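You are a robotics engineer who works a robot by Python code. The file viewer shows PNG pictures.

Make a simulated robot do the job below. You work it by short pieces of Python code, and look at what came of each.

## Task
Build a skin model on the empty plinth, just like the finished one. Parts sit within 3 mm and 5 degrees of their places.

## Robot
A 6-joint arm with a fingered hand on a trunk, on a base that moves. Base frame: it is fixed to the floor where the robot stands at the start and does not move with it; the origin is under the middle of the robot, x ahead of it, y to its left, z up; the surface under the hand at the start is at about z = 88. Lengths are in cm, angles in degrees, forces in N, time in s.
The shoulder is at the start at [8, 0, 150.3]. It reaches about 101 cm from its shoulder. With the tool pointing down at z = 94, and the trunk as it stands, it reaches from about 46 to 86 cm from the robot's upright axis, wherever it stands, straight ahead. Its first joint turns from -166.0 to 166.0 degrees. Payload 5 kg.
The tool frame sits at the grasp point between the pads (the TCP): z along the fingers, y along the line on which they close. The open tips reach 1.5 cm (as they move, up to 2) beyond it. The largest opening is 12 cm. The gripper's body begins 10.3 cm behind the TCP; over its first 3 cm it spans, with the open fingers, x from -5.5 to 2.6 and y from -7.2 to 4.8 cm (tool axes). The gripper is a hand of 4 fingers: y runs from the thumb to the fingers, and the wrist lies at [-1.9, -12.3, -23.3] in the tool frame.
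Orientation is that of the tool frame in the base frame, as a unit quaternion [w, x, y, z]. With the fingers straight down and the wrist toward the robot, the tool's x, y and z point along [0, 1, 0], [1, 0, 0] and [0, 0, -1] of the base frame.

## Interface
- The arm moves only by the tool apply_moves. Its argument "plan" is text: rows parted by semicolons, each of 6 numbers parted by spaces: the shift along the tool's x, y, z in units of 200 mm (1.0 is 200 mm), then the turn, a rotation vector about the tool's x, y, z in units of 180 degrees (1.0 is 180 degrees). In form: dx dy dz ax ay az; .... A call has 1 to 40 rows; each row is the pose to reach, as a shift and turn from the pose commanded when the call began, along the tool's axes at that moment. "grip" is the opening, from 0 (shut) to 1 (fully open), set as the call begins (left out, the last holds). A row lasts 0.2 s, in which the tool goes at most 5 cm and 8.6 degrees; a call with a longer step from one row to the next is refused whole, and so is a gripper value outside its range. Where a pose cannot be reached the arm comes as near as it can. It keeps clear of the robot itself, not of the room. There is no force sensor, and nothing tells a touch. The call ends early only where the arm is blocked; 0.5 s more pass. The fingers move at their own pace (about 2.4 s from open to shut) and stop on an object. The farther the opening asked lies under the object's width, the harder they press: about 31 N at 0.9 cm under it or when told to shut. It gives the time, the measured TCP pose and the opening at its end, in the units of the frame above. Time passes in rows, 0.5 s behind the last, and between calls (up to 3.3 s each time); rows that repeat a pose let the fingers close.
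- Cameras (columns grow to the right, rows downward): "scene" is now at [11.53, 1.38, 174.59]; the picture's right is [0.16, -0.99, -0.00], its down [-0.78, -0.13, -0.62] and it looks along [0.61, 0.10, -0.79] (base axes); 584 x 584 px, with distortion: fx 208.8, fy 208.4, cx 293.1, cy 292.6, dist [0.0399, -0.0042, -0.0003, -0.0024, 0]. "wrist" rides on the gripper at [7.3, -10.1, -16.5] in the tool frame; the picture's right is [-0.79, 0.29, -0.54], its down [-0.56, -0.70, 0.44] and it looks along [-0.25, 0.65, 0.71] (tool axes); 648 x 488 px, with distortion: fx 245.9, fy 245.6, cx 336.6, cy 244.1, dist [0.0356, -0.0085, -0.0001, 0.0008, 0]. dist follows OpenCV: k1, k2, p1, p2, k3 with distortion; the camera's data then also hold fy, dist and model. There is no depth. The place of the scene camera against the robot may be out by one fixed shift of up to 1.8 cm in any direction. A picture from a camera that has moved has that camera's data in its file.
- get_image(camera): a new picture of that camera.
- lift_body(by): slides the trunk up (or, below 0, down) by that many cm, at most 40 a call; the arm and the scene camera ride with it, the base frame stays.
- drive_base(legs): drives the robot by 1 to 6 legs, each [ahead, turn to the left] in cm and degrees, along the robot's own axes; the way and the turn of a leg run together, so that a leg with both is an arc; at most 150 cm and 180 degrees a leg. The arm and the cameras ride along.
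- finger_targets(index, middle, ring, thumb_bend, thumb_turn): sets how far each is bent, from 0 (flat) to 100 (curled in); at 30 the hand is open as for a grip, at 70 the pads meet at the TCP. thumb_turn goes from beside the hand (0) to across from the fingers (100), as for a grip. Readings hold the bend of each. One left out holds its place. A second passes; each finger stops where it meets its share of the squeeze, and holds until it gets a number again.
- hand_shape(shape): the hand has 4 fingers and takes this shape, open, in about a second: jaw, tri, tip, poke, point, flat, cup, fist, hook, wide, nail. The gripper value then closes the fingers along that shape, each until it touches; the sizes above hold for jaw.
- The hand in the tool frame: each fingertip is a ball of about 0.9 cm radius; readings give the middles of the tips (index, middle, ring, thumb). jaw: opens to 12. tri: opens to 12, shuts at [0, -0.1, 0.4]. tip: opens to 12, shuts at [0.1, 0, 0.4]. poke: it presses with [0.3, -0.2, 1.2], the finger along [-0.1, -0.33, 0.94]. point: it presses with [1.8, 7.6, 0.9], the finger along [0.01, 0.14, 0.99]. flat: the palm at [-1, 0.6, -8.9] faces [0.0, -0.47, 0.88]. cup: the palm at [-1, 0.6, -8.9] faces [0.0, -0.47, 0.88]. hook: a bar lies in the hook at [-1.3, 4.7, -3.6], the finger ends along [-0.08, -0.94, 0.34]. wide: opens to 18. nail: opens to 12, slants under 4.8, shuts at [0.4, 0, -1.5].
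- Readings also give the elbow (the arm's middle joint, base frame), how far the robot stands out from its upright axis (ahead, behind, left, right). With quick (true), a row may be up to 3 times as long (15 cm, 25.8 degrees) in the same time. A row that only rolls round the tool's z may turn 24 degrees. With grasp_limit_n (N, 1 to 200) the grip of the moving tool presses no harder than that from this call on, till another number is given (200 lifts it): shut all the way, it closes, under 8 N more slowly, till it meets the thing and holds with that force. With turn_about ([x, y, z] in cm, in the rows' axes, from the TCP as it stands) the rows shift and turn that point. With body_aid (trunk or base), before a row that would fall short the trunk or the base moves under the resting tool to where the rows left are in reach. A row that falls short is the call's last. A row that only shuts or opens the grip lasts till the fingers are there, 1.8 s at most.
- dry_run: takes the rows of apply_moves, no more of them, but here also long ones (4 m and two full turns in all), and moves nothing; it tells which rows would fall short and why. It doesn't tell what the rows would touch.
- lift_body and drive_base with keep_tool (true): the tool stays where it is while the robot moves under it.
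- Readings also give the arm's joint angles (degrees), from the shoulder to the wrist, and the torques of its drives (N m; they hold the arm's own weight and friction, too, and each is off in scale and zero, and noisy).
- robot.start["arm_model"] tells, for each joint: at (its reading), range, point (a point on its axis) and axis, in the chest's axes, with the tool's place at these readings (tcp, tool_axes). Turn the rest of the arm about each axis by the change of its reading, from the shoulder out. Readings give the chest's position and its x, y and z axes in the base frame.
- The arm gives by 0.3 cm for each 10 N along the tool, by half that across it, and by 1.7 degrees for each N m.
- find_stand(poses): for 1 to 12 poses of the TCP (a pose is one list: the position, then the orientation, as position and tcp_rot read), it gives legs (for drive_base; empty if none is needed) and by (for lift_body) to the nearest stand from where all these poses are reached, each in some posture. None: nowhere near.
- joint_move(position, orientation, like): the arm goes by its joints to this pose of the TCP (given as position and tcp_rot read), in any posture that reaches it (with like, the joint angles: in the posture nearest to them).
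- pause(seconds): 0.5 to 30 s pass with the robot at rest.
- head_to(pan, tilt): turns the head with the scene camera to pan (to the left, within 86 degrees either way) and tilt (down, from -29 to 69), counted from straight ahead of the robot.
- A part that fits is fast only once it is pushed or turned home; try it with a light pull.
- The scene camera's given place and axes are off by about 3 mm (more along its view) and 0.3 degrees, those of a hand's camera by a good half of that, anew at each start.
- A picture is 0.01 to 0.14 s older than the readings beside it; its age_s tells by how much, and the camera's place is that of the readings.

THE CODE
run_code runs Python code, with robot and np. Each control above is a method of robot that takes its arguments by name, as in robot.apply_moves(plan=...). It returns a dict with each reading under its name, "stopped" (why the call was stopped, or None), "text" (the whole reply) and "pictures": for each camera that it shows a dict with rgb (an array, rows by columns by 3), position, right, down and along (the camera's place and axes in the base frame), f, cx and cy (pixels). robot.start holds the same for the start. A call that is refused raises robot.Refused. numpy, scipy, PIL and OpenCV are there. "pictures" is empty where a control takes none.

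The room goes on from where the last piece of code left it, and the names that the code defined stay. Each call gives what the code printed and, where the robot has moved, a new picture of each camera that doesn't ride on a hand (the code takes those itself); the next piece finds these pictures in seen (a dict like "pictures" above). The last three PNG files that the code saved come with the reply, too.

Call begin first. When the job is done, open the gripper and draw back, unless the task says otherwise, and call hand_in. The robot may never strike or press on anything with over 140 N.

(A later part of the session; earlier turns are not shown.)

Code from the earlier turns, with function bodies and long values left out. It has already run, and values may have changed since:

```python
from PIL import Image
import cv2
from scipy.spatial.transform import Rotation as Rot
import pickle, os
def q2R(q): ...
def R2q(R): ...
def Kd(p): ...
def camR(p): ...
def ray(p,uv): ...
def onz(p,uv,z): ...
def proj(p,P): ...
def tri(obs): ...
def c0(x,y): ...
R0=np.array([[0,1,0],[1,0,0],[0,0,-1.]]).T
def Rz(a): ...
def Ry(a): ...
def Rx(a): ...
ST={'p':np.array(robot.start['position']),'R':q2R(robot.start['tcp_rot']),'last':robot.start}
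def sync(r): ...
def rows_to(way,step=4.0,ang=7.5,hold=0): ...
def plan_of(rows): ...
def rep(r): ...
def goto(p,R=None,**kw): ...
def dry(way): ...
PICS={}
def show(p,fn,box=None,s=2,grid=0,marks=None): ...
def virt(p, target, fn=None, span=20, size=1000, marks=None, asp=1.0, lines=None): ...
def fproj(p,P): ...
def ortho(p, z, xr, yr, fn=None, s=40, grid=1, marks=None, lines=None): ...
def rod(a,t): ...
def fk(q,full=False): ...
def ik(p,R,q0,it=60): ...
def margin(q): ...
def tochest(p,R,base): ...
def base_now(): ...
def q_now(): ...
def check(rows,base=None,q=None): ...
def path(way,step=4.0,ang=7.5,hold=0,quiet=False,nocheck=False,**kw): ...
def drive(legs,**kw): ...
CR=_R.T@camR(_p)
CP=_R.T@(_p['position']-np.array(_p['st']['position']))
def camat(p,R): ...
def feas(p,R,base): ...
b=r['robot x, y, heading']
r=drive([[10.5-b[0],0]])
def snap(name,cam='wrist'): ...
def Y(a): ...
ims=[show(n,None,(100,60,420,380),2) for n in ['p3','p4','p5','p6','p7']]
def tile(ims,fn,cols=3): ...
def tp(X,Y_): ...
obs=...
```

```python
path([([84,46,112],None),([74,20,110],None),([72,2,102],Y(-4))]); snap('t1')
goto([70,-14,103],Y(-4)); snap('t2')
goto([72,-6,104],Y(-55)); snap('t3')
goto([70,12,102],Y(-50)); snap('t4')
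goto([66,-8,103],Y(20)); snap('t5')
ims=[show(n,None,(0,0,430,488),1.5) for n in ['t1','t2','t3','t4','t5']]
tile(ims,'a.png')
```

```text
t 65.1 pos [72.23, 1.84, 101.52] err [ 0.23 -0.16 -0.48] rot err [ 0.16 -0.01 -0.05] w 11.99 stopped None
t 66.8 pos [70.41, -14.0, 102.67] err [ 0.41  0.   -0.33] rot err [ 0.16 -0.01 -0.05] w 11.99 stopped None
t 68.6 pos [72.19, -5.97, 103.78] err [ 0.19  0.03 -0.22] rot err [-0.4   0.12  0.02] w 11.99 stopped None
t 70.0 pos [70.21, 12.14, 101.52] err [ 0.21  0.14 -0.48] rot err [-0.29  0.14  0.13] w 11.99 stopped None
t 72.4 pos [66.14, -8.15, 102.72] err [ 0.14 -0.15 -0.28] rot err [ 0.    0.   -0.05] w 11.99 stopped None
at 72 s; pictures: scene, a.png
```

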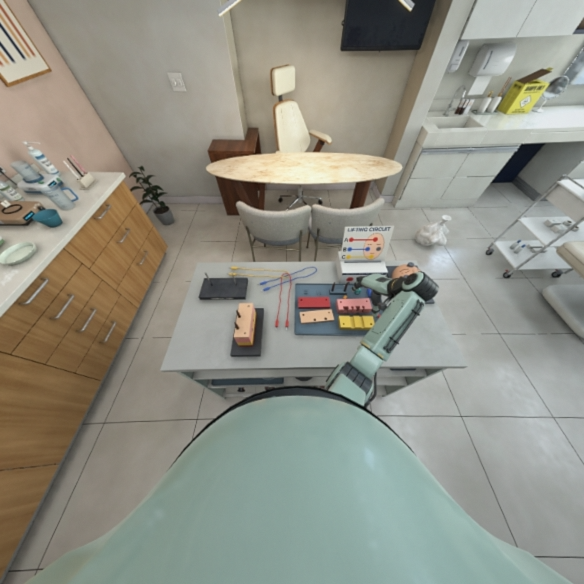

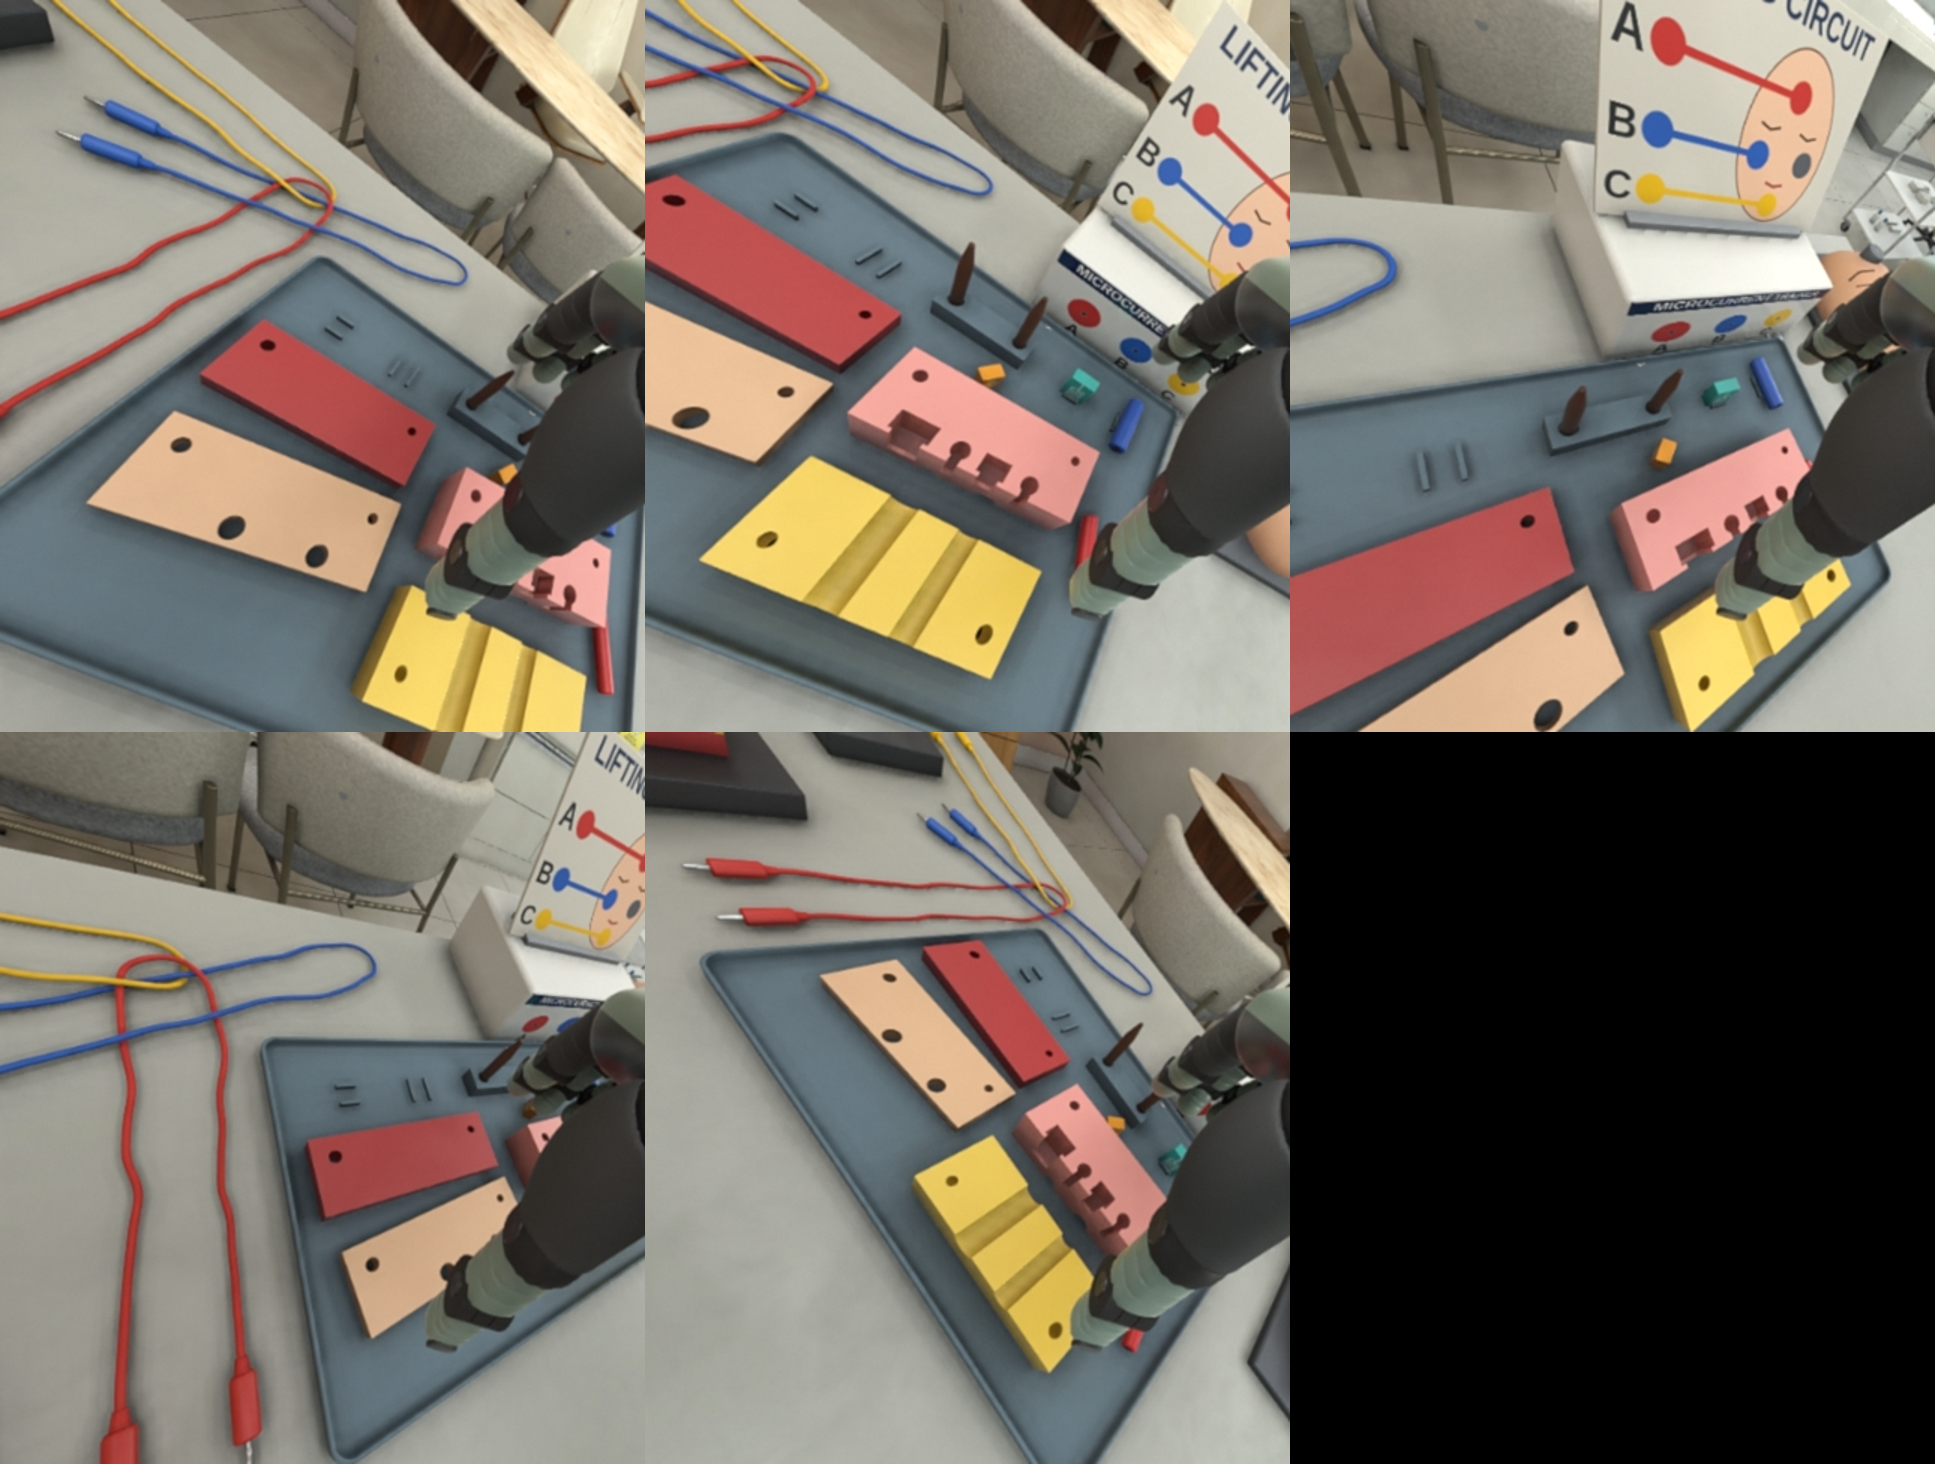

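```python
from scipy.optimize import least_squares
from scipy import ndimage as ndi
def seg(a,b,n,m=0.06):
    a=np.array(a,float);b=np.array(b,float);t=np.linspace(m,1-m,n)[:,None]
    return a+(b-a)*t, np.tile((b-a)/np.linalg.norm(b-a),(n,1))
def circ(c,r,n,a0=0,a1=360):
    a=np.radians(np.linspace(a0,a1,n,endpoint=False))
    return np.array(c,float)+r*np.c_[np.cos(a),np.sin(a),0*a], np.c_[-np.sin(a),np.cos(a),0*a]
def cat(L): return np.vstack([l[0] for l in L]),np.vstack([l[1] for l in L])
def xf(PT,R,t): return PT[0]@R.T+t, PT[1]@R.T
def boxedges(W,L,H,n=12,bottom=True,vert=True):
    c=[(W/2,L/2),(W/2,-L/2),(-W/2,-L/2),(-W/2,L/2)];E=[]
    for i in range(4):
        a,b=c[i],c[(i+1)%4]; k=n*2 if i%2==0 else n
        E.append(seg((*a,0),(*b,0),k))
        if bottom: E.append(seg((*a,-H),(*b,-H),k//2))
        if vert: E.append(seg((*a,0),(*a,-H),3,0.3))
    return cat(E)
def cylsil(a,b,r,o,n=8,m=0.06):
    a=np.array(a,float);b=np.array(b,float);d=(b-a)/np.linalg.norm(b-a);w=o-a;w=w-d*(w@d);D=np.linalg.norm(w);w/=D;s=np.cross(d,w)
    c=r/D;sn=np.sqrt(1-c*c)
    return cat([seg(a+r*(c*w+sg*sn*s),b+r*(c*w+sg*sn*s),n,m) for sg in(1,-1)])
def hidden(P,o,boxes,sh=0.06):
    h=np.zeros(len(P),bool)
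    for R,t,lo,hi in boxes:
        a=(o-t)@R;b=(P-t)@R;d=b-a;d[np.abs(d)<1e-9]=1e-9
        t0=(np.array(lo)+sh-a)/d;t1=(np.array(hi)-sh-a)/d
        tn=np.minimum(t0,t1).max(1);tf=np.maximum(t0,t1).min(1)
        h|=(tn<tf)&(tn<0.999)&(tf>0)
    return h
HM_open=np.zeros((488,648),np.uint8)
cv2.fillPoly(HM_open,[np.array([(648,215),(470,172),(410,165),(360,200),(333,230),(350,260),(365,265),(345,305),(330,325),(295,350),(278,390),(283,418),(308,418),(345,402),(385,370),(465,320),(520,400),(620,488),(648,488)])],1)
def pcam(p,dt=None,ext=None,use='read'):
    if use=='cmd': tp_,tR=p['cmd']
    else:
        tR=camR(p)@CR.T; tp_=p['position']-tR@CP
    if dt is not None: tp_=tp_+dt[:3]; tR=Rot.from_rotvec(np.radians(dt[3:])).as_matrix()@tR
    e=EXT if ext is None else ext
    M=tR@Rot.from_rotvec(np.radians(e[3:])).as_matrix()@CR
    c=dict(p);c.update(position=tp_+tR@(CP+e[:3]),right=M[:,0],down=M[:,1],along=M[:,2],tool=(tp_,tR));return c
EXT=np.zeros(6)
def findedge(c,P,T,s=3.0,mask=None,thr=4):
    uv=fproj(c,P);t=fproj(c,P+T*0.01)-uv;t/=np.linalg.norm(t,axis=1,keepdims=True)+1e-12;n=np.c_[-t[:,1],t[:,0]]
    ok=(uv[:,0]>5)&(uv[:,0]<c['rgb'].shape[1]-6)&(uv[:,1]>5)&(uv[:,1]<c['rgb'].shape[0]-6)&(((P-c['position'])@np.array(c['along']))>2)
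    if mask is not None: ok&=mask[np.clip(uv[:,1].astype(int),0,487),np.clip(uv[:,0].astype(int),0,647)]==0
    ds=np.arange(-s-1,s+1.01,0.25); prof=0
    img=c['rgb'].astype(np.float32)
    for k in(-0.8,0,0.8):
        Q=(uv[:,None]+n[:,None]*ds[None,:,None]+t[:,None]*k).astype(np.float32)
        prof=prof+cv2.remap(img,Q[...,0],Q[...,1],cv2.INTER_CUBIC)/3
    g=np.linalg.norm(ndi.gaussian_filter1d(prof,2,axis=1,order=1,mode='nearest'),axis=2)*4
    gw=g*np.exp(-0.5*(ds/(s*1.2))**2)
    pk=np.zeros_like(g,bool);pk[:,1:-1]=(g[:,1:-1]>=g[:,:-2])&(g[:,1:-1]>=g[:,2:]);pk[:,np.abs(ds)>s]=False
    i=np.argmax(gw*pk,1);ar=np.arange(len(P));ok&=pk[ar,i]&(g[ar,i]>thr);i=np.clip(i,1,len(ds)-2)
    a,b,d=g[ar,i-1],g[ar,i],g[ar,i+1];off=ds[i]+0.25*0.5*(a-d)/np.minimum(a-2*b+d,-1e-6)
    return ok,uv+n*off[:,None],n,np.minimum(b/15,1)
def efit(model,par,free,pics,sched=(4,3,2,1.5),fitext=False,sig=(0.1,0.2),use='read',masks=None,prior=None,dts=None,verbose=True):
    # model(par,cam,name)->(P,T,boxes)
    par=dict(par);names=list(pics);nf=len(free);fd=sig is not None
    x=np.r_[[par[k] for k in free],EXT if fitext else [],np.concatenate([dts.get(n,np.zeros(6)) for n in names]) if (dts and fd) else np.zeros(6*len(names)*fd)]
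    x0=x.copy()
    def unpack(x):
        q=dict(par);q.update(zip(free,x[:nf]));k=nf;e=EXT
        if fitext: e=x[k:k+6];k+=6
        d=x[k:].reshape(-1,6) if fd else [(dts or {}).get(n) for n in names]
        return q,e,d,[pcam(PICS[n],d[i],e,use) for i,n in enumerate(names)]
    for s in sched:
        q,e,d,cs=unpack(x);A=[]
        for n,c in zip(names,cs):
            P,T,B=model(q,c,n);ok,tg,nn,w=findedge(c,P,T,s,(masks or {}).get(n,HM_open));ok&=~hidden(P,c['position'],B)
            A.append((ok,tg[ok],nn[ok],w[ok]))
        def res(x,raw=False):
            q,e,d,cs=unpack(x);r=[]
            for n,c,(ok,tg,nn,w) in zip(names,cs,A):
                P=model(q,c,n)[0][ok];rr=((fproj(c,P)-tg)*nn).sum(1)
                if raw: r.append(rr);continue
                k=0.25*s; r.append(w*np.sign(rr)*k*np.sqrt(np.log1p((rr/k)**2))/0.6)
            if raw: return r
            if fitext: r.append(e/[.2,.2,.2,.2,.2,.2])
            if fd: r.append((d/np.array([sig[0]]*3+[sig[1]]*3)).ravel())
            if prior: r.append(np.array([(q[k]-m)/sg for k,(m,sg) in prior.items()]))
            return np.concatenate(r)
        so=least_squares(res,x,max_nfev=6,diff_step=None,x_scale='jac');x=so.x
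    q,e,d,cs=unpack(x)
    cov=np.linalg.pinv(so.jac.T@so.jac);sd=np.sqrt(np.diag(cov))
    if verbose:
        print(' '.join('%s=%.2f(%.2f)'%(k,q[k],sd[i]) for i,k in enumerate(free)))
        if fitext: print('ext',e,sd[nf:nf+6])
        for n,rr,dd in zip(names,res(x,True),d): print(n,len(rr),'mad %.2f'%np.median(np.abs(rr)) if len(rr) else '',dd)
    return q,e,dict(zip(names,d)),dict(zip(names,cs))
def overlay(model,q,c,n,box=None,s=3):
    P,T,B=model(q,c,n);v=~hidden(P,c['position'],B);uv=fproj(c,P[v])
    if box is None: box=(max(uv[:,0].min()-12,0),max(uv[:,1].min()-12,0),min(uv[:,0].max()+12,648),min(uv[:,1].max()+12,488))
    box=tuple(int(round(b)) for b in box)
    im=np.array(show(c,None,box,s))
    for u,v in uv: cv2.circle(im,(int(round(((u-box[0]+.5)*s-.5)*16)),int(round(((v-box[1]+.5)*s-.5)*16))),16,(0,255,0),-1,cv2.LINE_AA,4)
    return im
def t5(X,Y_): return (((X%645)+.5)/1.5-.5,((Y_%732)+.5)/1.5-.5)
obs={'redL':dict(t1=(267,345),t2=(673,200),t4=(335,1157),t5=(974,954)),'redR':dict(t1=(411,431),t2=(864,314),t3=(1527,521),t4=(470,1129),t5=(1048,1053)),
'skL':dict(t1=(180,444),t4=(372,1264),t5=(889,978)),'skR':dict(t1=(372,518),t2=(786,392),t3=(1570,628),t4=(500,1198),t5=(988,1088)),
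'pkL':dict(t1=(475,496),t2=(920,375),t3=(1653,516),t5=(1074,1105)),'pkR':dict(t1=(595,563),t2=(1075,461),t3=(1784,449)),
'yR':dict(t1=(400,673),t2=(766,539),t3=(1704,683),t5=(952,1181)),'yL':dict(t2=(984,634),t3=(1831,575),t5=(1055,1330)),
'skh1':dict(t1=(231,527),t2=(690,417),t5=(891,1035)),'skh2':dict(t1=(317,555),t3=(1547,714),t5=(936,1085)),
'hairtip1':dict(t1=(512,372),t2=(971,243),t3=(1582,387),t5=(1141,1024)),'hairtip2':dict(t2=(1046,297),t3=(1680,370)),
'org':dict(t2=(991,372),t3=(1666,449),t5=(1115,1122)),'teal':dict(t2=(1084,378),t3=(1724,386))}
TR={}
for k,o in obs.items():
    X,res=tri([(PICS[n],t5(*xy)) for n,xy in o.items()]); TR[k]=X;print(k,X,np.abs(res).max())
```

```text
redL [76.72 16.48 90.34] 2.0
redR [75.92  4.53 90.26] 1.9
skL [68.81 16.32 89.87] 2.1
skR [69.07  4.33 89.9 ] 2.0
pkL [72.4  -1.33 92.91] 1.8
pkR [ 71.91 -13.5   92.72] 1.7
yR [61.9  -0.61 91.51] 1.7
yL [ 60.87 -12.66  91.36] 0.4
skh1 [66.38 10.76 87.1 ] 43.3
skh2 [65.93  6.49 89.86] 1.7
hairtip1 [80.76  0.69 97.44] 2.1
hairtip2 [80.31 -5.3  97.45] 0.1
org [76.54 -4.76 90.46] 0.9
teal [ 79.68 -11.61  91.64] 0.2
at 72 s; pictures: none, as the robot has not moved
```

```python
def slab_local(q,k,bottom=True):
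    H=q[k+'H'];E=[boxedges(q['W'],q['L'],H,bottom=bottom),circ((q['hx'],q['hy'],0),q['rL'],12),circ((q['hx'],-q['hy'],0),q['rR'],10)]
    if k=='sk': E+=[circ((q['ax'],q['ay1'],0),q['ar'],12),circ((q['ax'],q['ay2'],0),q['ar'],12)]
    return cat(E)
def slab_box(q,k,R,t): return (R,t,[-q['W']/2,-q['L']/2,-q[k+'H']],[q['W']/2,q['L']/2,0])
def slab_pose(q,k): return Rz(q[k+'a']),np.array([q[k+'x'],q[k+'y'],q['tz']+q[k+'H']])
def plinth_model(q,c,n,pins=True):
    R=Rz(q['pa']);t=np.array([q['px'],q['py'],q['pz']]) # origin: slab centre on plinth top
    E=[xf(boxedges(q['pW'],q['pL'],q['pH']),R,t+R@[q['pdx'],0,0])]
    if pins:
      for sy,r in((1,q['prL']),(-1,q['prR'])):
        a=t+R@[q['hx'],sy*q['hy'],0]; h=q['phL'] if sy>0 else q['phR']
        E.append(cylsil(a+[0,0,0.3],a+[0,0,h-r],r,c['position'],10))
        cc=a+[0,0,h-r];w=c['position']-cc;w/=np.linalg.norm(w);s=np.cross([0,0,1],w);s/=np.linalg.norm(s);u=np.cross(w,s)
        an=np.radians([50,70,90,110,130])[:,None];E.append((cc+r*(np.cos(an)*s+np.sin(an)*u),-np.sin(an)*s+np.cos(an)*u))
    P,T=cat(E)
    return P,T,[(R,t+R@[q['pdx'],0,0],[-q['pW']/2,-q['pL']/2,-q['pH']],[q['pW']/2,q['pL']/2,0])]
def tray_model(q,c,n,ks=('rd','sk','pk','ye')):
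    E=[];B=[]
    for k in ks:
        R,t=slab_pose(q,k);E.append(xf(slab_local(q,k),R,t));B.append(slab_box(q,k,R,t))
    return (*cat(E),B)
def allm(q,c,n): return plinth_model(q,c,n) if n[0]=='p' else tray_model(q,c,n)
Q=dict(W=5.5,L=15,hx=1.25,hy=6.0,rL=.45,rR=.35,ax=-1.65,ay1=1.2,ay2=-3.8,ar=.6,tz=88.8,rdH=1.5,skH=1.05,pkH=4.0,yeH=2.6,
 pa=-3.8,px=87.25,py=53.85,pz=90.72,pW=12,pL=22,pH=2.4,pdx=0.05,prL=.35,prR=.25,phL=9.75,phR=9.2)
for k,(a,b) in dict(rd=('redL','redR'),sk=('skL','skR'),pk=('pkL','pkR'),ye=('yL','yR')).items():
    d=TR[a]-TR[b];an=np.degrees(np.arctan2(d[1],d[0]))-90;m=(TR[a]+TR[b])/2-Rz(an)@[1.25,0,0];Q.update({k+'a':an,k+'x':m[0],k+'y':m[1]})
import time;t0=time.time()
pics=['t1','t2','t3','t4','t5','m1','m2','m3','p1','p2','p3','p4','p5','p6','p7']
Q1,e1,D1,C1=efit(allm,Q,list(Q),pics,sched=(4,3,2,1.5),fitext=True)
print(time.time()-t0)
tile([overlay(allm,Q1,C1[n],n) for n in ['t2','t5','p4','p6']],'a.png',2)
```

```text
W=5.62(0.02) L=15.04(0.04) hx=1.20(0.01) hy=6.01(0.02) rL=0.43(0.00) rR=0.33(0.00) ax=-1.85(0.01) ay1=1.20(0.01) ay2=-3.81(0.02) ar=0.62(0.01) tz=88.76(0.23) rdH=1.49(0.02) skH=1.15(0.02) pkH=4.15(0.03) yeH=2.76(0.03) pa=-4.07(0.16) px=87.27(0.07) py=53.76(0.07) pz=90.67(0.23) pW=11.92(0.04) pL=22.01(0.07) pH=2.33(0.05) pdx=0.04(0.03) prL=0.39(0.01) prR=0.28(0.01) phL=9.33(0.07) phR=9.61(0.07) rda=-4.06(0.15) rdx=75.13(0.07) rdy=10.42(0.07) ska=1.17(0.15) skx=67.72(0.07) sky=10.14(0.07) pka=-2.64(0.15) pkx=70.96(0.07) pky=-7.46(0.07) yea=-185.00(0.15) yex=62.62(0.07) yey=-6.87(0.07)
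ext [-0.16  0.19  0.01  0.24 -0.02  0.01] [0.07 0.08 0.2  0.08 0.06 0.13]
t1 384 mad 0.08 [ 0.09  0.1   0.08  0.16  0.02 -0.01]
t2 373 mad 0.08 [-0.03  0.   -0.06  0.08 -0.01  0.02]
t3 273 mad 0.11 [-0.02 -0.08 -0.06 -0.07 -0.13 -0.03]
t4 232 mad 0.13 [-0.09  0.05  0.02 -0.03  0.18 -0.01]
t5 430 mad 0.09 [-0.03 -0.05 -0.04 -0.02  0.05  0.04]
m1 479 mad 0.07 [0.02 0.01 0.11 0.01 0.07 0.  ]
m2 399 mad 0.11 [ 0.05 -0.05 -0.03 -0.07  0.06  0.01]
m3 276 mad 0.11 [ 0.01  0.03 -0.03  0.06  0.01 -0.09]
p1 141 mad 0.14 [-0.06  0.01  0.01 -0.01  0.02 -0.06]
p2 121 mad 0.09 [ 0.09 -0.02  0.01 -0.02 -0.05  0.  ]
p3 137 mad 0.11 [-0.07  0.12 -0.05  0.07  0.14  0.04]
p4 133 mad 0.08 [-0.08 -0.02 -0.01 -0.05  0.08 -0.03]
p5 105 mad 0.08 [-0.01 -0.04 -0.04 -0.06 -0.01  0.03]
p6 113 mad 0.15 [ 0.07 -0.03  0.01 -0.03  0.03  0.06]
p7 90 mad 0.11 [ 0.06 -0.02  0.06  0.02 -0.05  0.02]
144.10823011398315
at 72 s; pictures: none, as the robot has not moved
```

```python
EXT=e1.copy();Q=Q1
for n in pics:
    if 'cmd' in PICS[n]:
        tp_,tR=C1[n]['tool'];cp,cR=PICS[n]['cmd']
        print(n,tp_-cp,np.degrees(Rot.from_matrix(tR@cR.T).as_rotvec()))
tile([overlay(allm,Q1,C1[n],n) for n in ['t2','t5','p4','p6']],'a.png',2)
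print(os.cpu_count())
```

```text
t1 [ 0.16 -0.14 -0.5 ] [ 0.16 -0.01 -0.01]
t2 [ 0.3  -0.04 -0.32] [ 0.11  0.01 -0.03]
t3 [ 0.16  0.06 -0.22] [-0.53  0.02 -0.05]
t4 [ 0.18  0.22 -0.3 ] [-0.44  0.2  -0.08]
t5 [ 0.1  -0.11 -0.24] [ 0.05  0.03 -0.12]
p3 [ 0.18 -0.11 -0.27] [ 0.06  0.28 -0.23]
p4 [ 0.23 -0.07 -0.31] [-0.03  0.38 -0.24]
p5 [ 0.28 -0.09 -0.35] [-0.11 -0.06  0.05]
p6 [ 0.23 -0.08 -0.33] [-0.32 -0.13 -0.13]
p7 [ 0.34  0.05 -0.25] [-0.04  0.02  0.03]
2
at 72 s; pictures: none, as the robot has not moved
```

```python
def tile(ims,fn,cols=3,mx=1900):
    ims=[Image.fromarray(i) if isinstance(i,np.ndarray) else i for i in ims]
    w=max(i.width for i in ims);h=max(i.height for i in ims);rows=-(-len(ims)//cols)
    T=Image.new('RGB',(w*min(cols,len(ims)),h*rows))
    for k,i in enumerate(ims): T.paste(i,((k%cols)*w,(k//cols)*h))
    f=mx/max(T.size)
    if f<1: T=T.resize((int(T.width*f),int(T.height*f)),Image.LANCZOS)
    T.save(fn)
tile([overlay(allm,Q1,C1[n],n) for n in ['t2','t5','p4','p6']],'c.png',2)
def grip(g,n=1,**kw):
    r=robot.apply_moves(plan='; '.join(['0 0 0 0 0 0']*n),grip=g,**kw);ST['last']=r;return r
def shape(s):
    r=robot.hand_shape(shape=s);ST['last']=r;return r
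path([([66,5,110],None),([66,18,112],Y(55)@Rx(-40))])
A=[];B=[]
for s,ws in [('jaw',[12,7,5.6,2]),('tip',[7,1.5]),('nail',[4,1.5])]:
    shape(s)
    for w in ws:
        r=grip(w/12,3);print(s,w,r['width'],r['fingertips'],r['bend'])
        p=snap('h_%s_%g'%(s,w));A.append(show(p,None,(230,130,530,430),1.55))
        p=snap('hs','scene');u,v=proj(p,ST['p']+ST['R']@[0,-2,-6])[0];B.append(show(p,None,(u-50,v-50,u+50,v+50),4.6))
tile(A,'a.png',4);tile(B,'b.png',4)
```

```text
t 75.2 pos [66.28, 17.72, 111.67] err [ 0.28 -0.28 -0.33] rot err [-0.01  0.15  0.25] w 11.99 stopped None
jaw 12 11.99 [[0.86, 6.84, 0.33], [-1.36, 6.94, 0.49], [-3.58, 6.88, 0.0], [-0.01, -6.99, 0.15]] [30.0, 30.0, 30.0, 30.0, 97.0]
jaw 7 7.04 [[0.83, 4.28, 0.42], [-1.39, 4.37, 0.5], [-3.5, 4.5, 0.04], [-0.04, -4.52, 0.37]] [47.0, 47.0, 46.0, 46.0, 100.0]
jaw 5.6 5.54 [[0.82, 3.68, 0.45], [-1.37, 3.7, 0.5], [-3.51, 3.77, 0.0], [-0.04, -3.69, 0.39]] [51.0, 51.0, 51.0, 52.0, 100.0]
jaw 2 1.93 [[0.82, 1.96, 0.49], [-1.4, 1.94, 0.6], [-3.48, 1.89, -0.08], [0.06, -1.89, 0.22]] [63.0, 63.0, 63.0, 64.0, 100.0]
tip 7 6.91 [[-0.03, 4.38, 0.49], [-1.18, -0.39, -5.51], [-3.31, -0.8, -6.57], [0.01, -4.54, 0.39]] [46.0, 93.0, 95.0, 47.0, 100.0]
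tip 1.5 1.34 [[0.16, 1.73, 0.54], [-1.18, -0.39, -5.51], [-3.27, -0.86, -6.48], [-0.06, -1.76, 0.44]] [64.0, 93.0, 95.0, 66.0, 100.0]
nail 4 4.04 [[0.36, 2.92, -1.49], [-1.2, -0.38, -5.62], [-3.27, -0.86, -6.48], [0.18, -3.0, -1.69]] [68.0, 93.0, 95.0, 48.0, 100.0]
nail 1.5 1.49 [[0.38, 1.68, -1.43], [-1.2, -0.38, -5.62], [-3.28, -0.93, -6.49], [0.26, -1.77, -1.58]] [73.0, 93.0, 95.0, 48.0, 100.0]
at 92 s; pictures: scene, c.png, a.png, b.png
```

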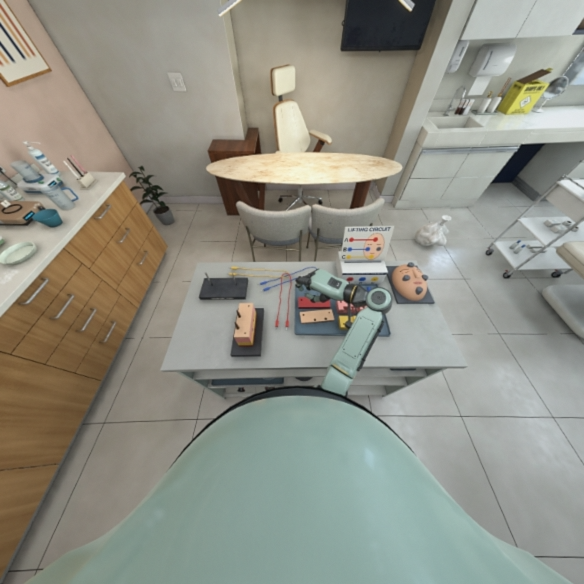

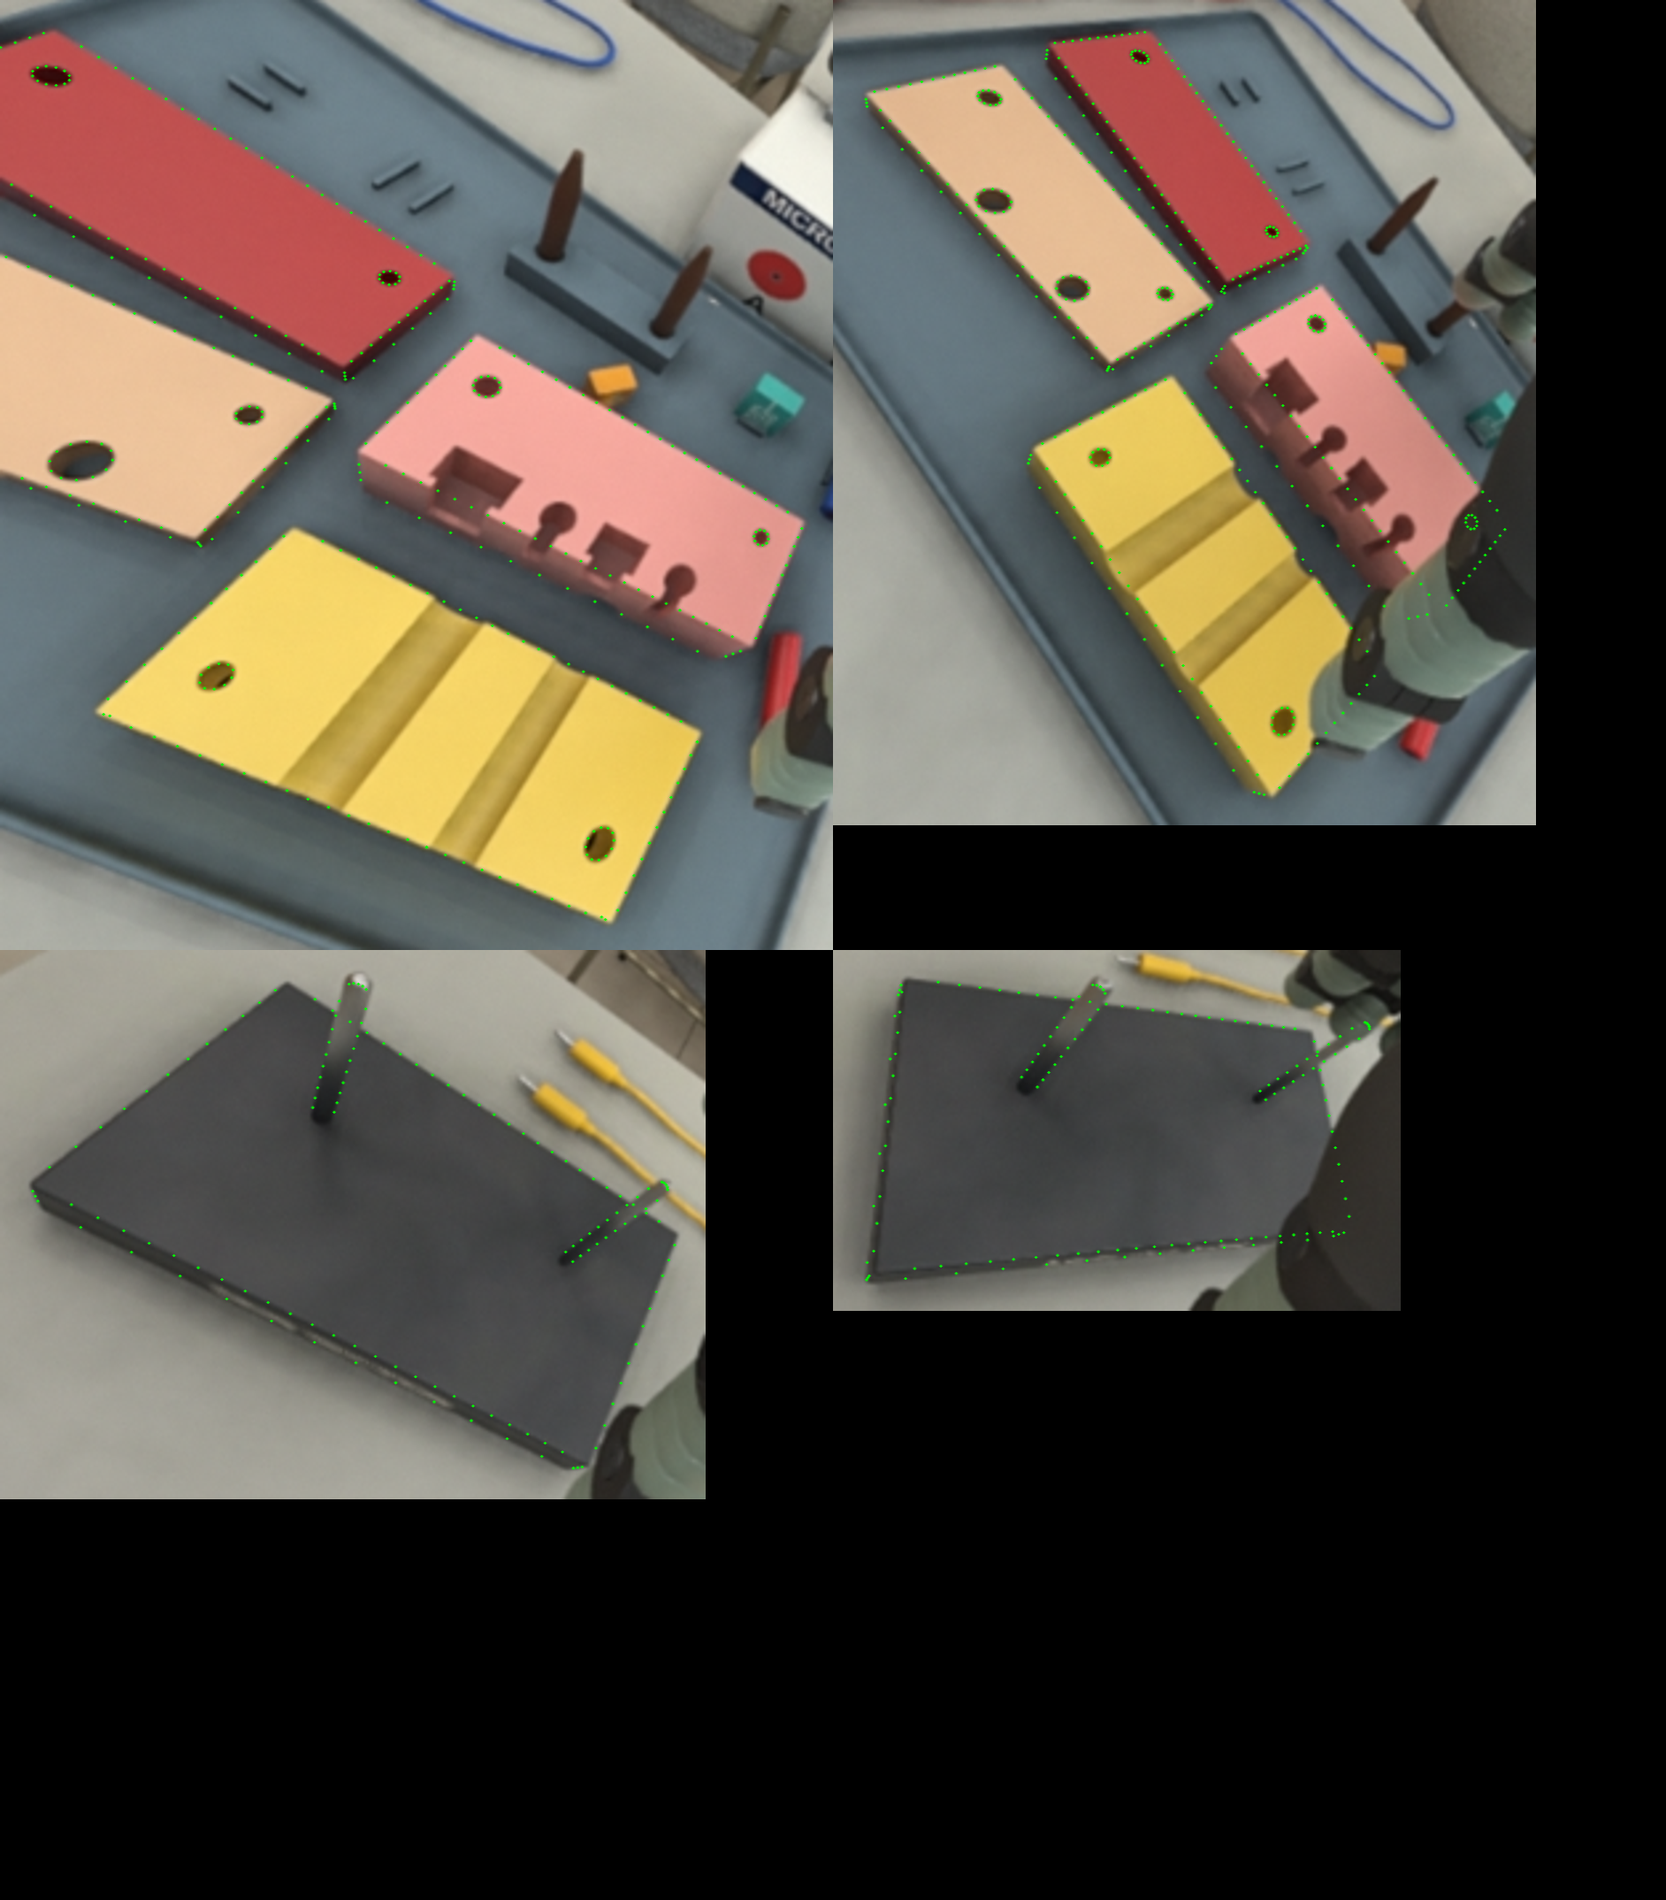

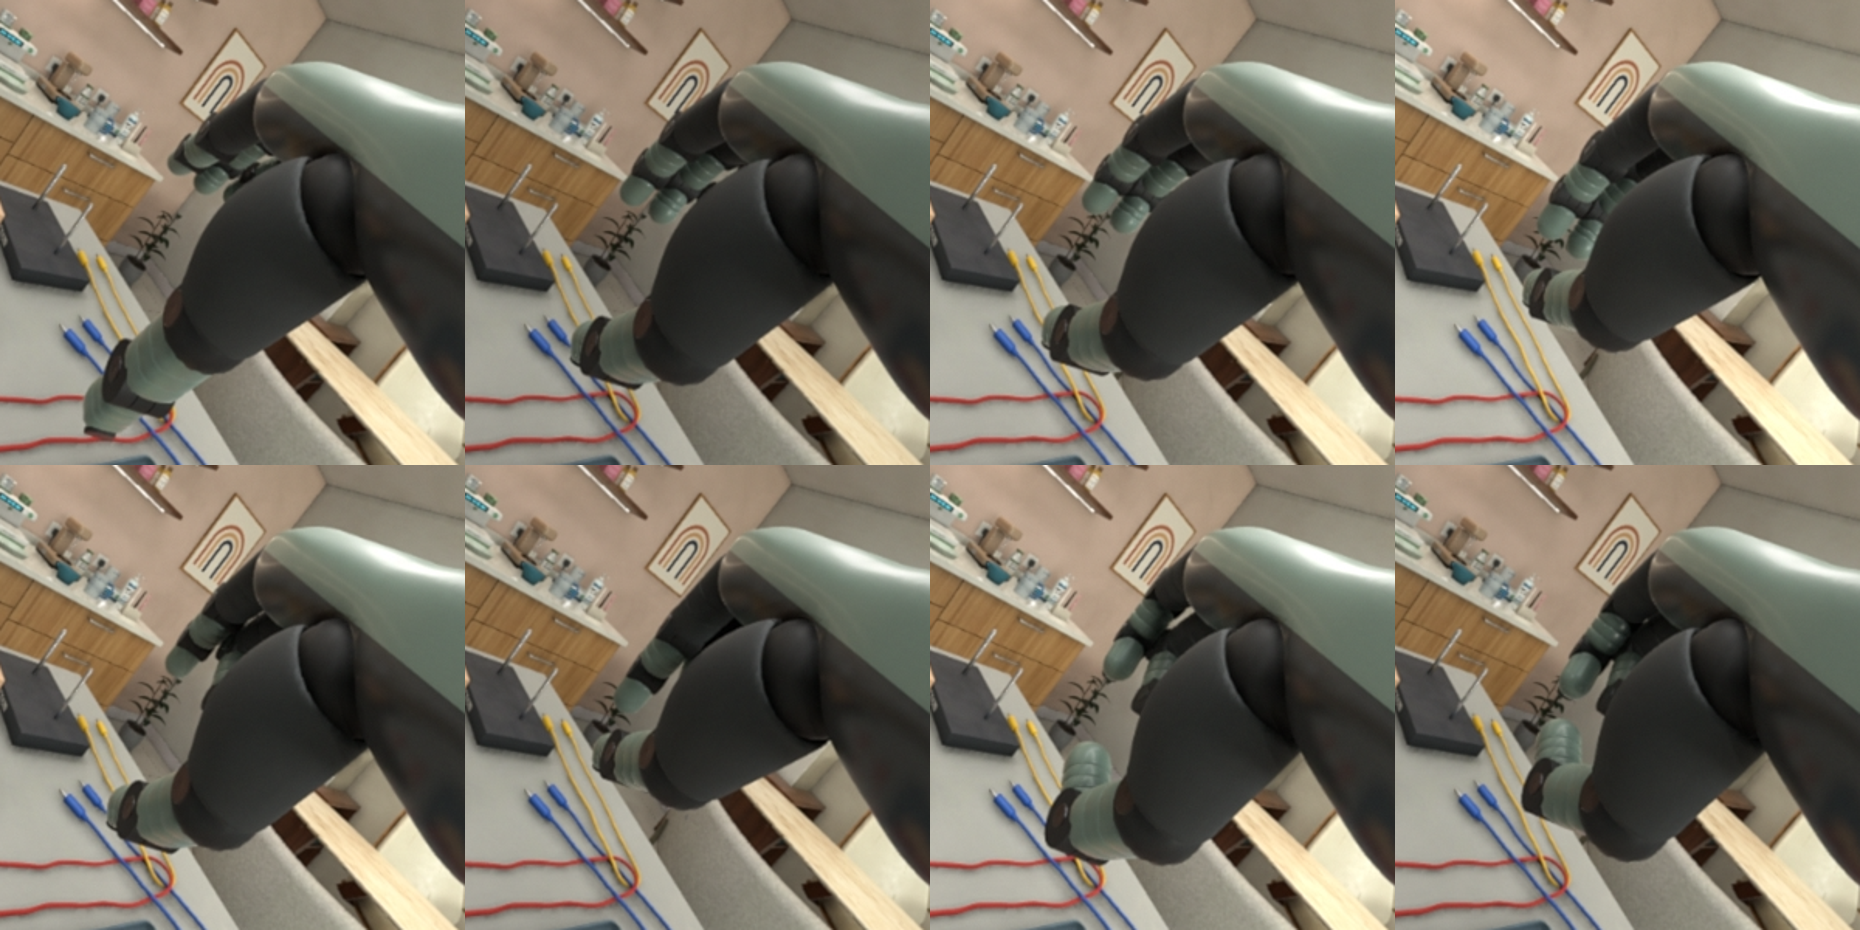

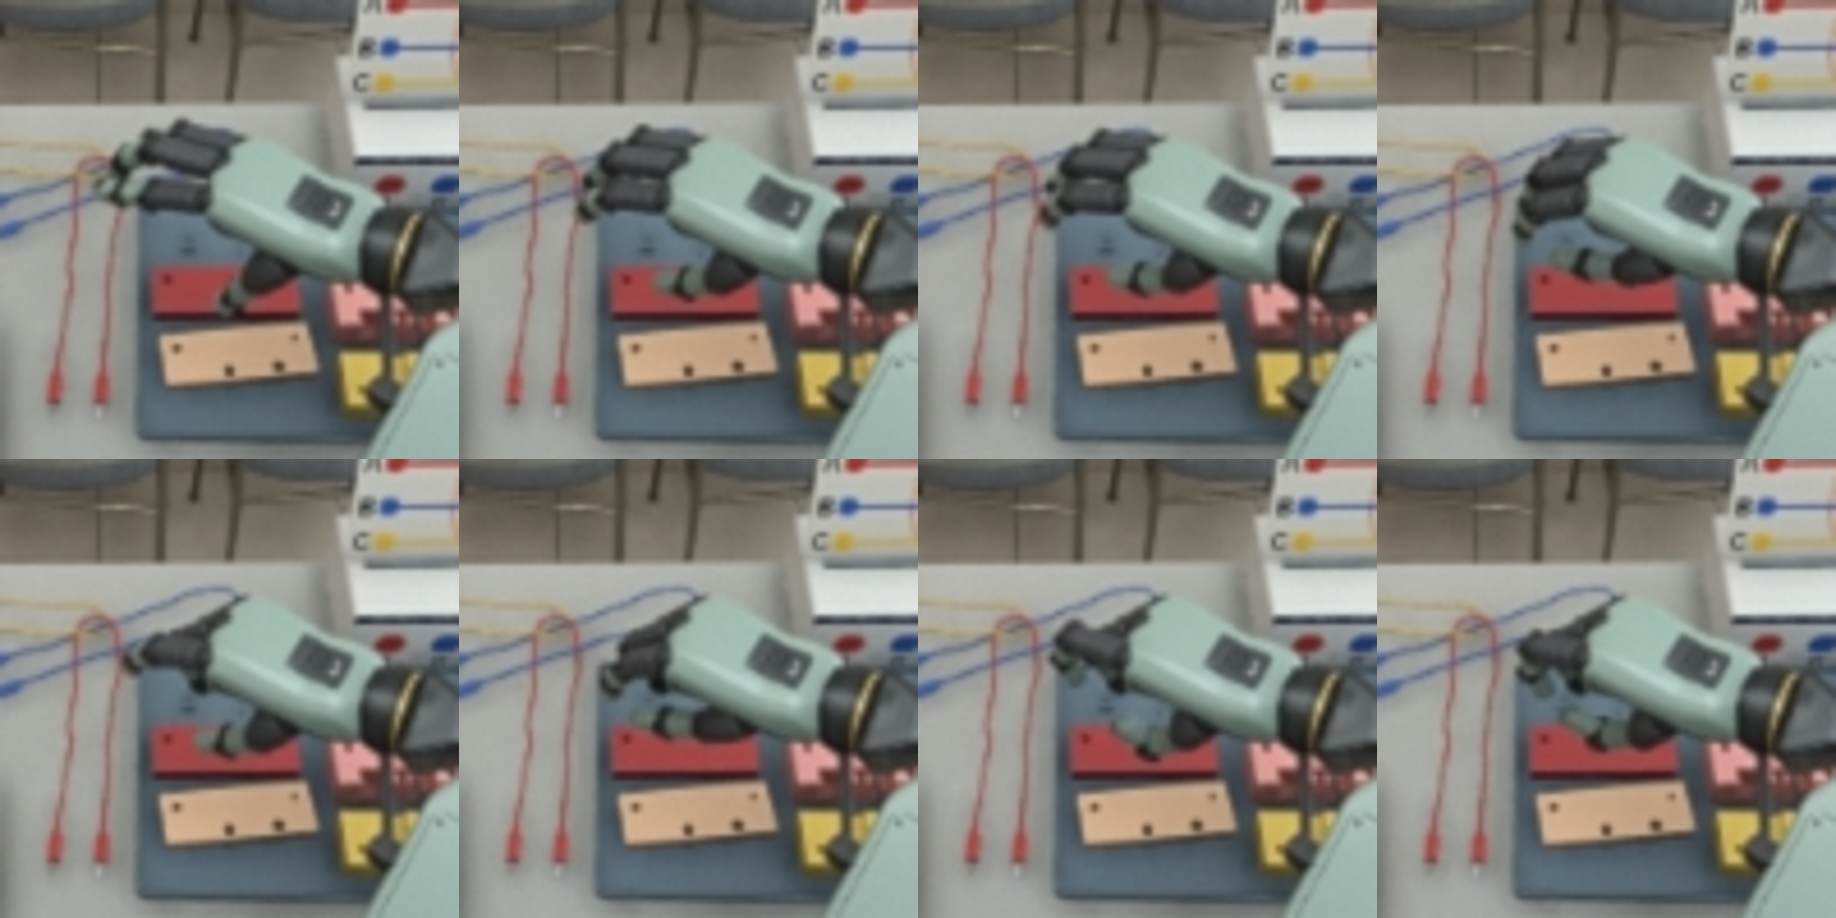

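```python
def sphsil(cc,r,o,n=40):
    w=o-cc;D=np.linalg.norm(w);w=w/D;s=np.cross([0.1,0.2,1],w);s/=np.linalg.norm(s);u=np.cross(w,s)
    an=np.linspace(0,2*np.pi,n,endpoint=False)[:,None];k=r/D
    return cc+r*(k*w+np.sqrt(1-k*k)*(np.cos(an)*s+np.sin(an)*u)),-np.sin(an)*s+np.cos(an)*u
def tipm(q,c,n):
    tp_,tR=c['tool'];ft=np.array(PICS[n]['st']['fingertips'])
    return (*cat([sphsil(tp_+tR@ft[i],0.9,c['position']) for i in (0,3)]),[])
tile([overlay(tipm,Q,pcam(PICS[n]),n,(260,205,400,420),4) for n in ['t2','h_jaw_7','h_tip_7','h_tip_1.5','h_nail_4','h_nail_1.5']],'a.png',3)
# finished model
def fin_model(q,c,n):
    R=Rz(q['fa']);t=np.array([q['fx'],q['fy'],q['fz']]);H=q['h4']
    E=[xf(boxedges(q['pW'],q['pL'],q['pH']),R,t),xf(boxedges(q['W'],q['L'],H),R,t+[0,0,H])]
    for k in('h1','h2','h3'): E.append(xf(boxedges(q['W'],q['L'],0,n=8,bottom=False,vert=False),R,t+[0,0,q[k]]))
    E.append(xf(cat([circ((q['hx'],q['hy'],0),q['rL'],8),circ((q['hx'],-q['hy'],0),q['rR'],8)]),R,t+[0,0,H]))
    return (*cat(E),[(R,t,[-q['pW']/2,-q['pL']/2,-q['pH']],[q['pW']/2,q['pL']/2,0]),(R,t,[-q['W']/2,-q['L']/2,0],[q['W']/2,q['L']/2,H])])
cm={n:pcam(PICS[n]) for n in ['f1','f2','f3','m3']}
A_=tri([(cm['m3'],(356/2,184/2)),(cm['f1'],(581/2,382/2)),(cm['f2'],(679/2,374/2))]);print(A_)
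B_=tri([(cm['m3'],(535/2,238/2)),(cm['f2'],(520/2,287/2))]);print(B_)
```

```text
(array([ 56.96,  40.27, 100.56]), [array([0.1, 0.5]), array([-0.6, -0.8]), array([-0.7, -0.5])])
(array([ 68.91,  39.39, 100.65]), [array([-0.3,  0.1]), array([-0.2, -0.4])])
at 92 s; pictures: a.png
```

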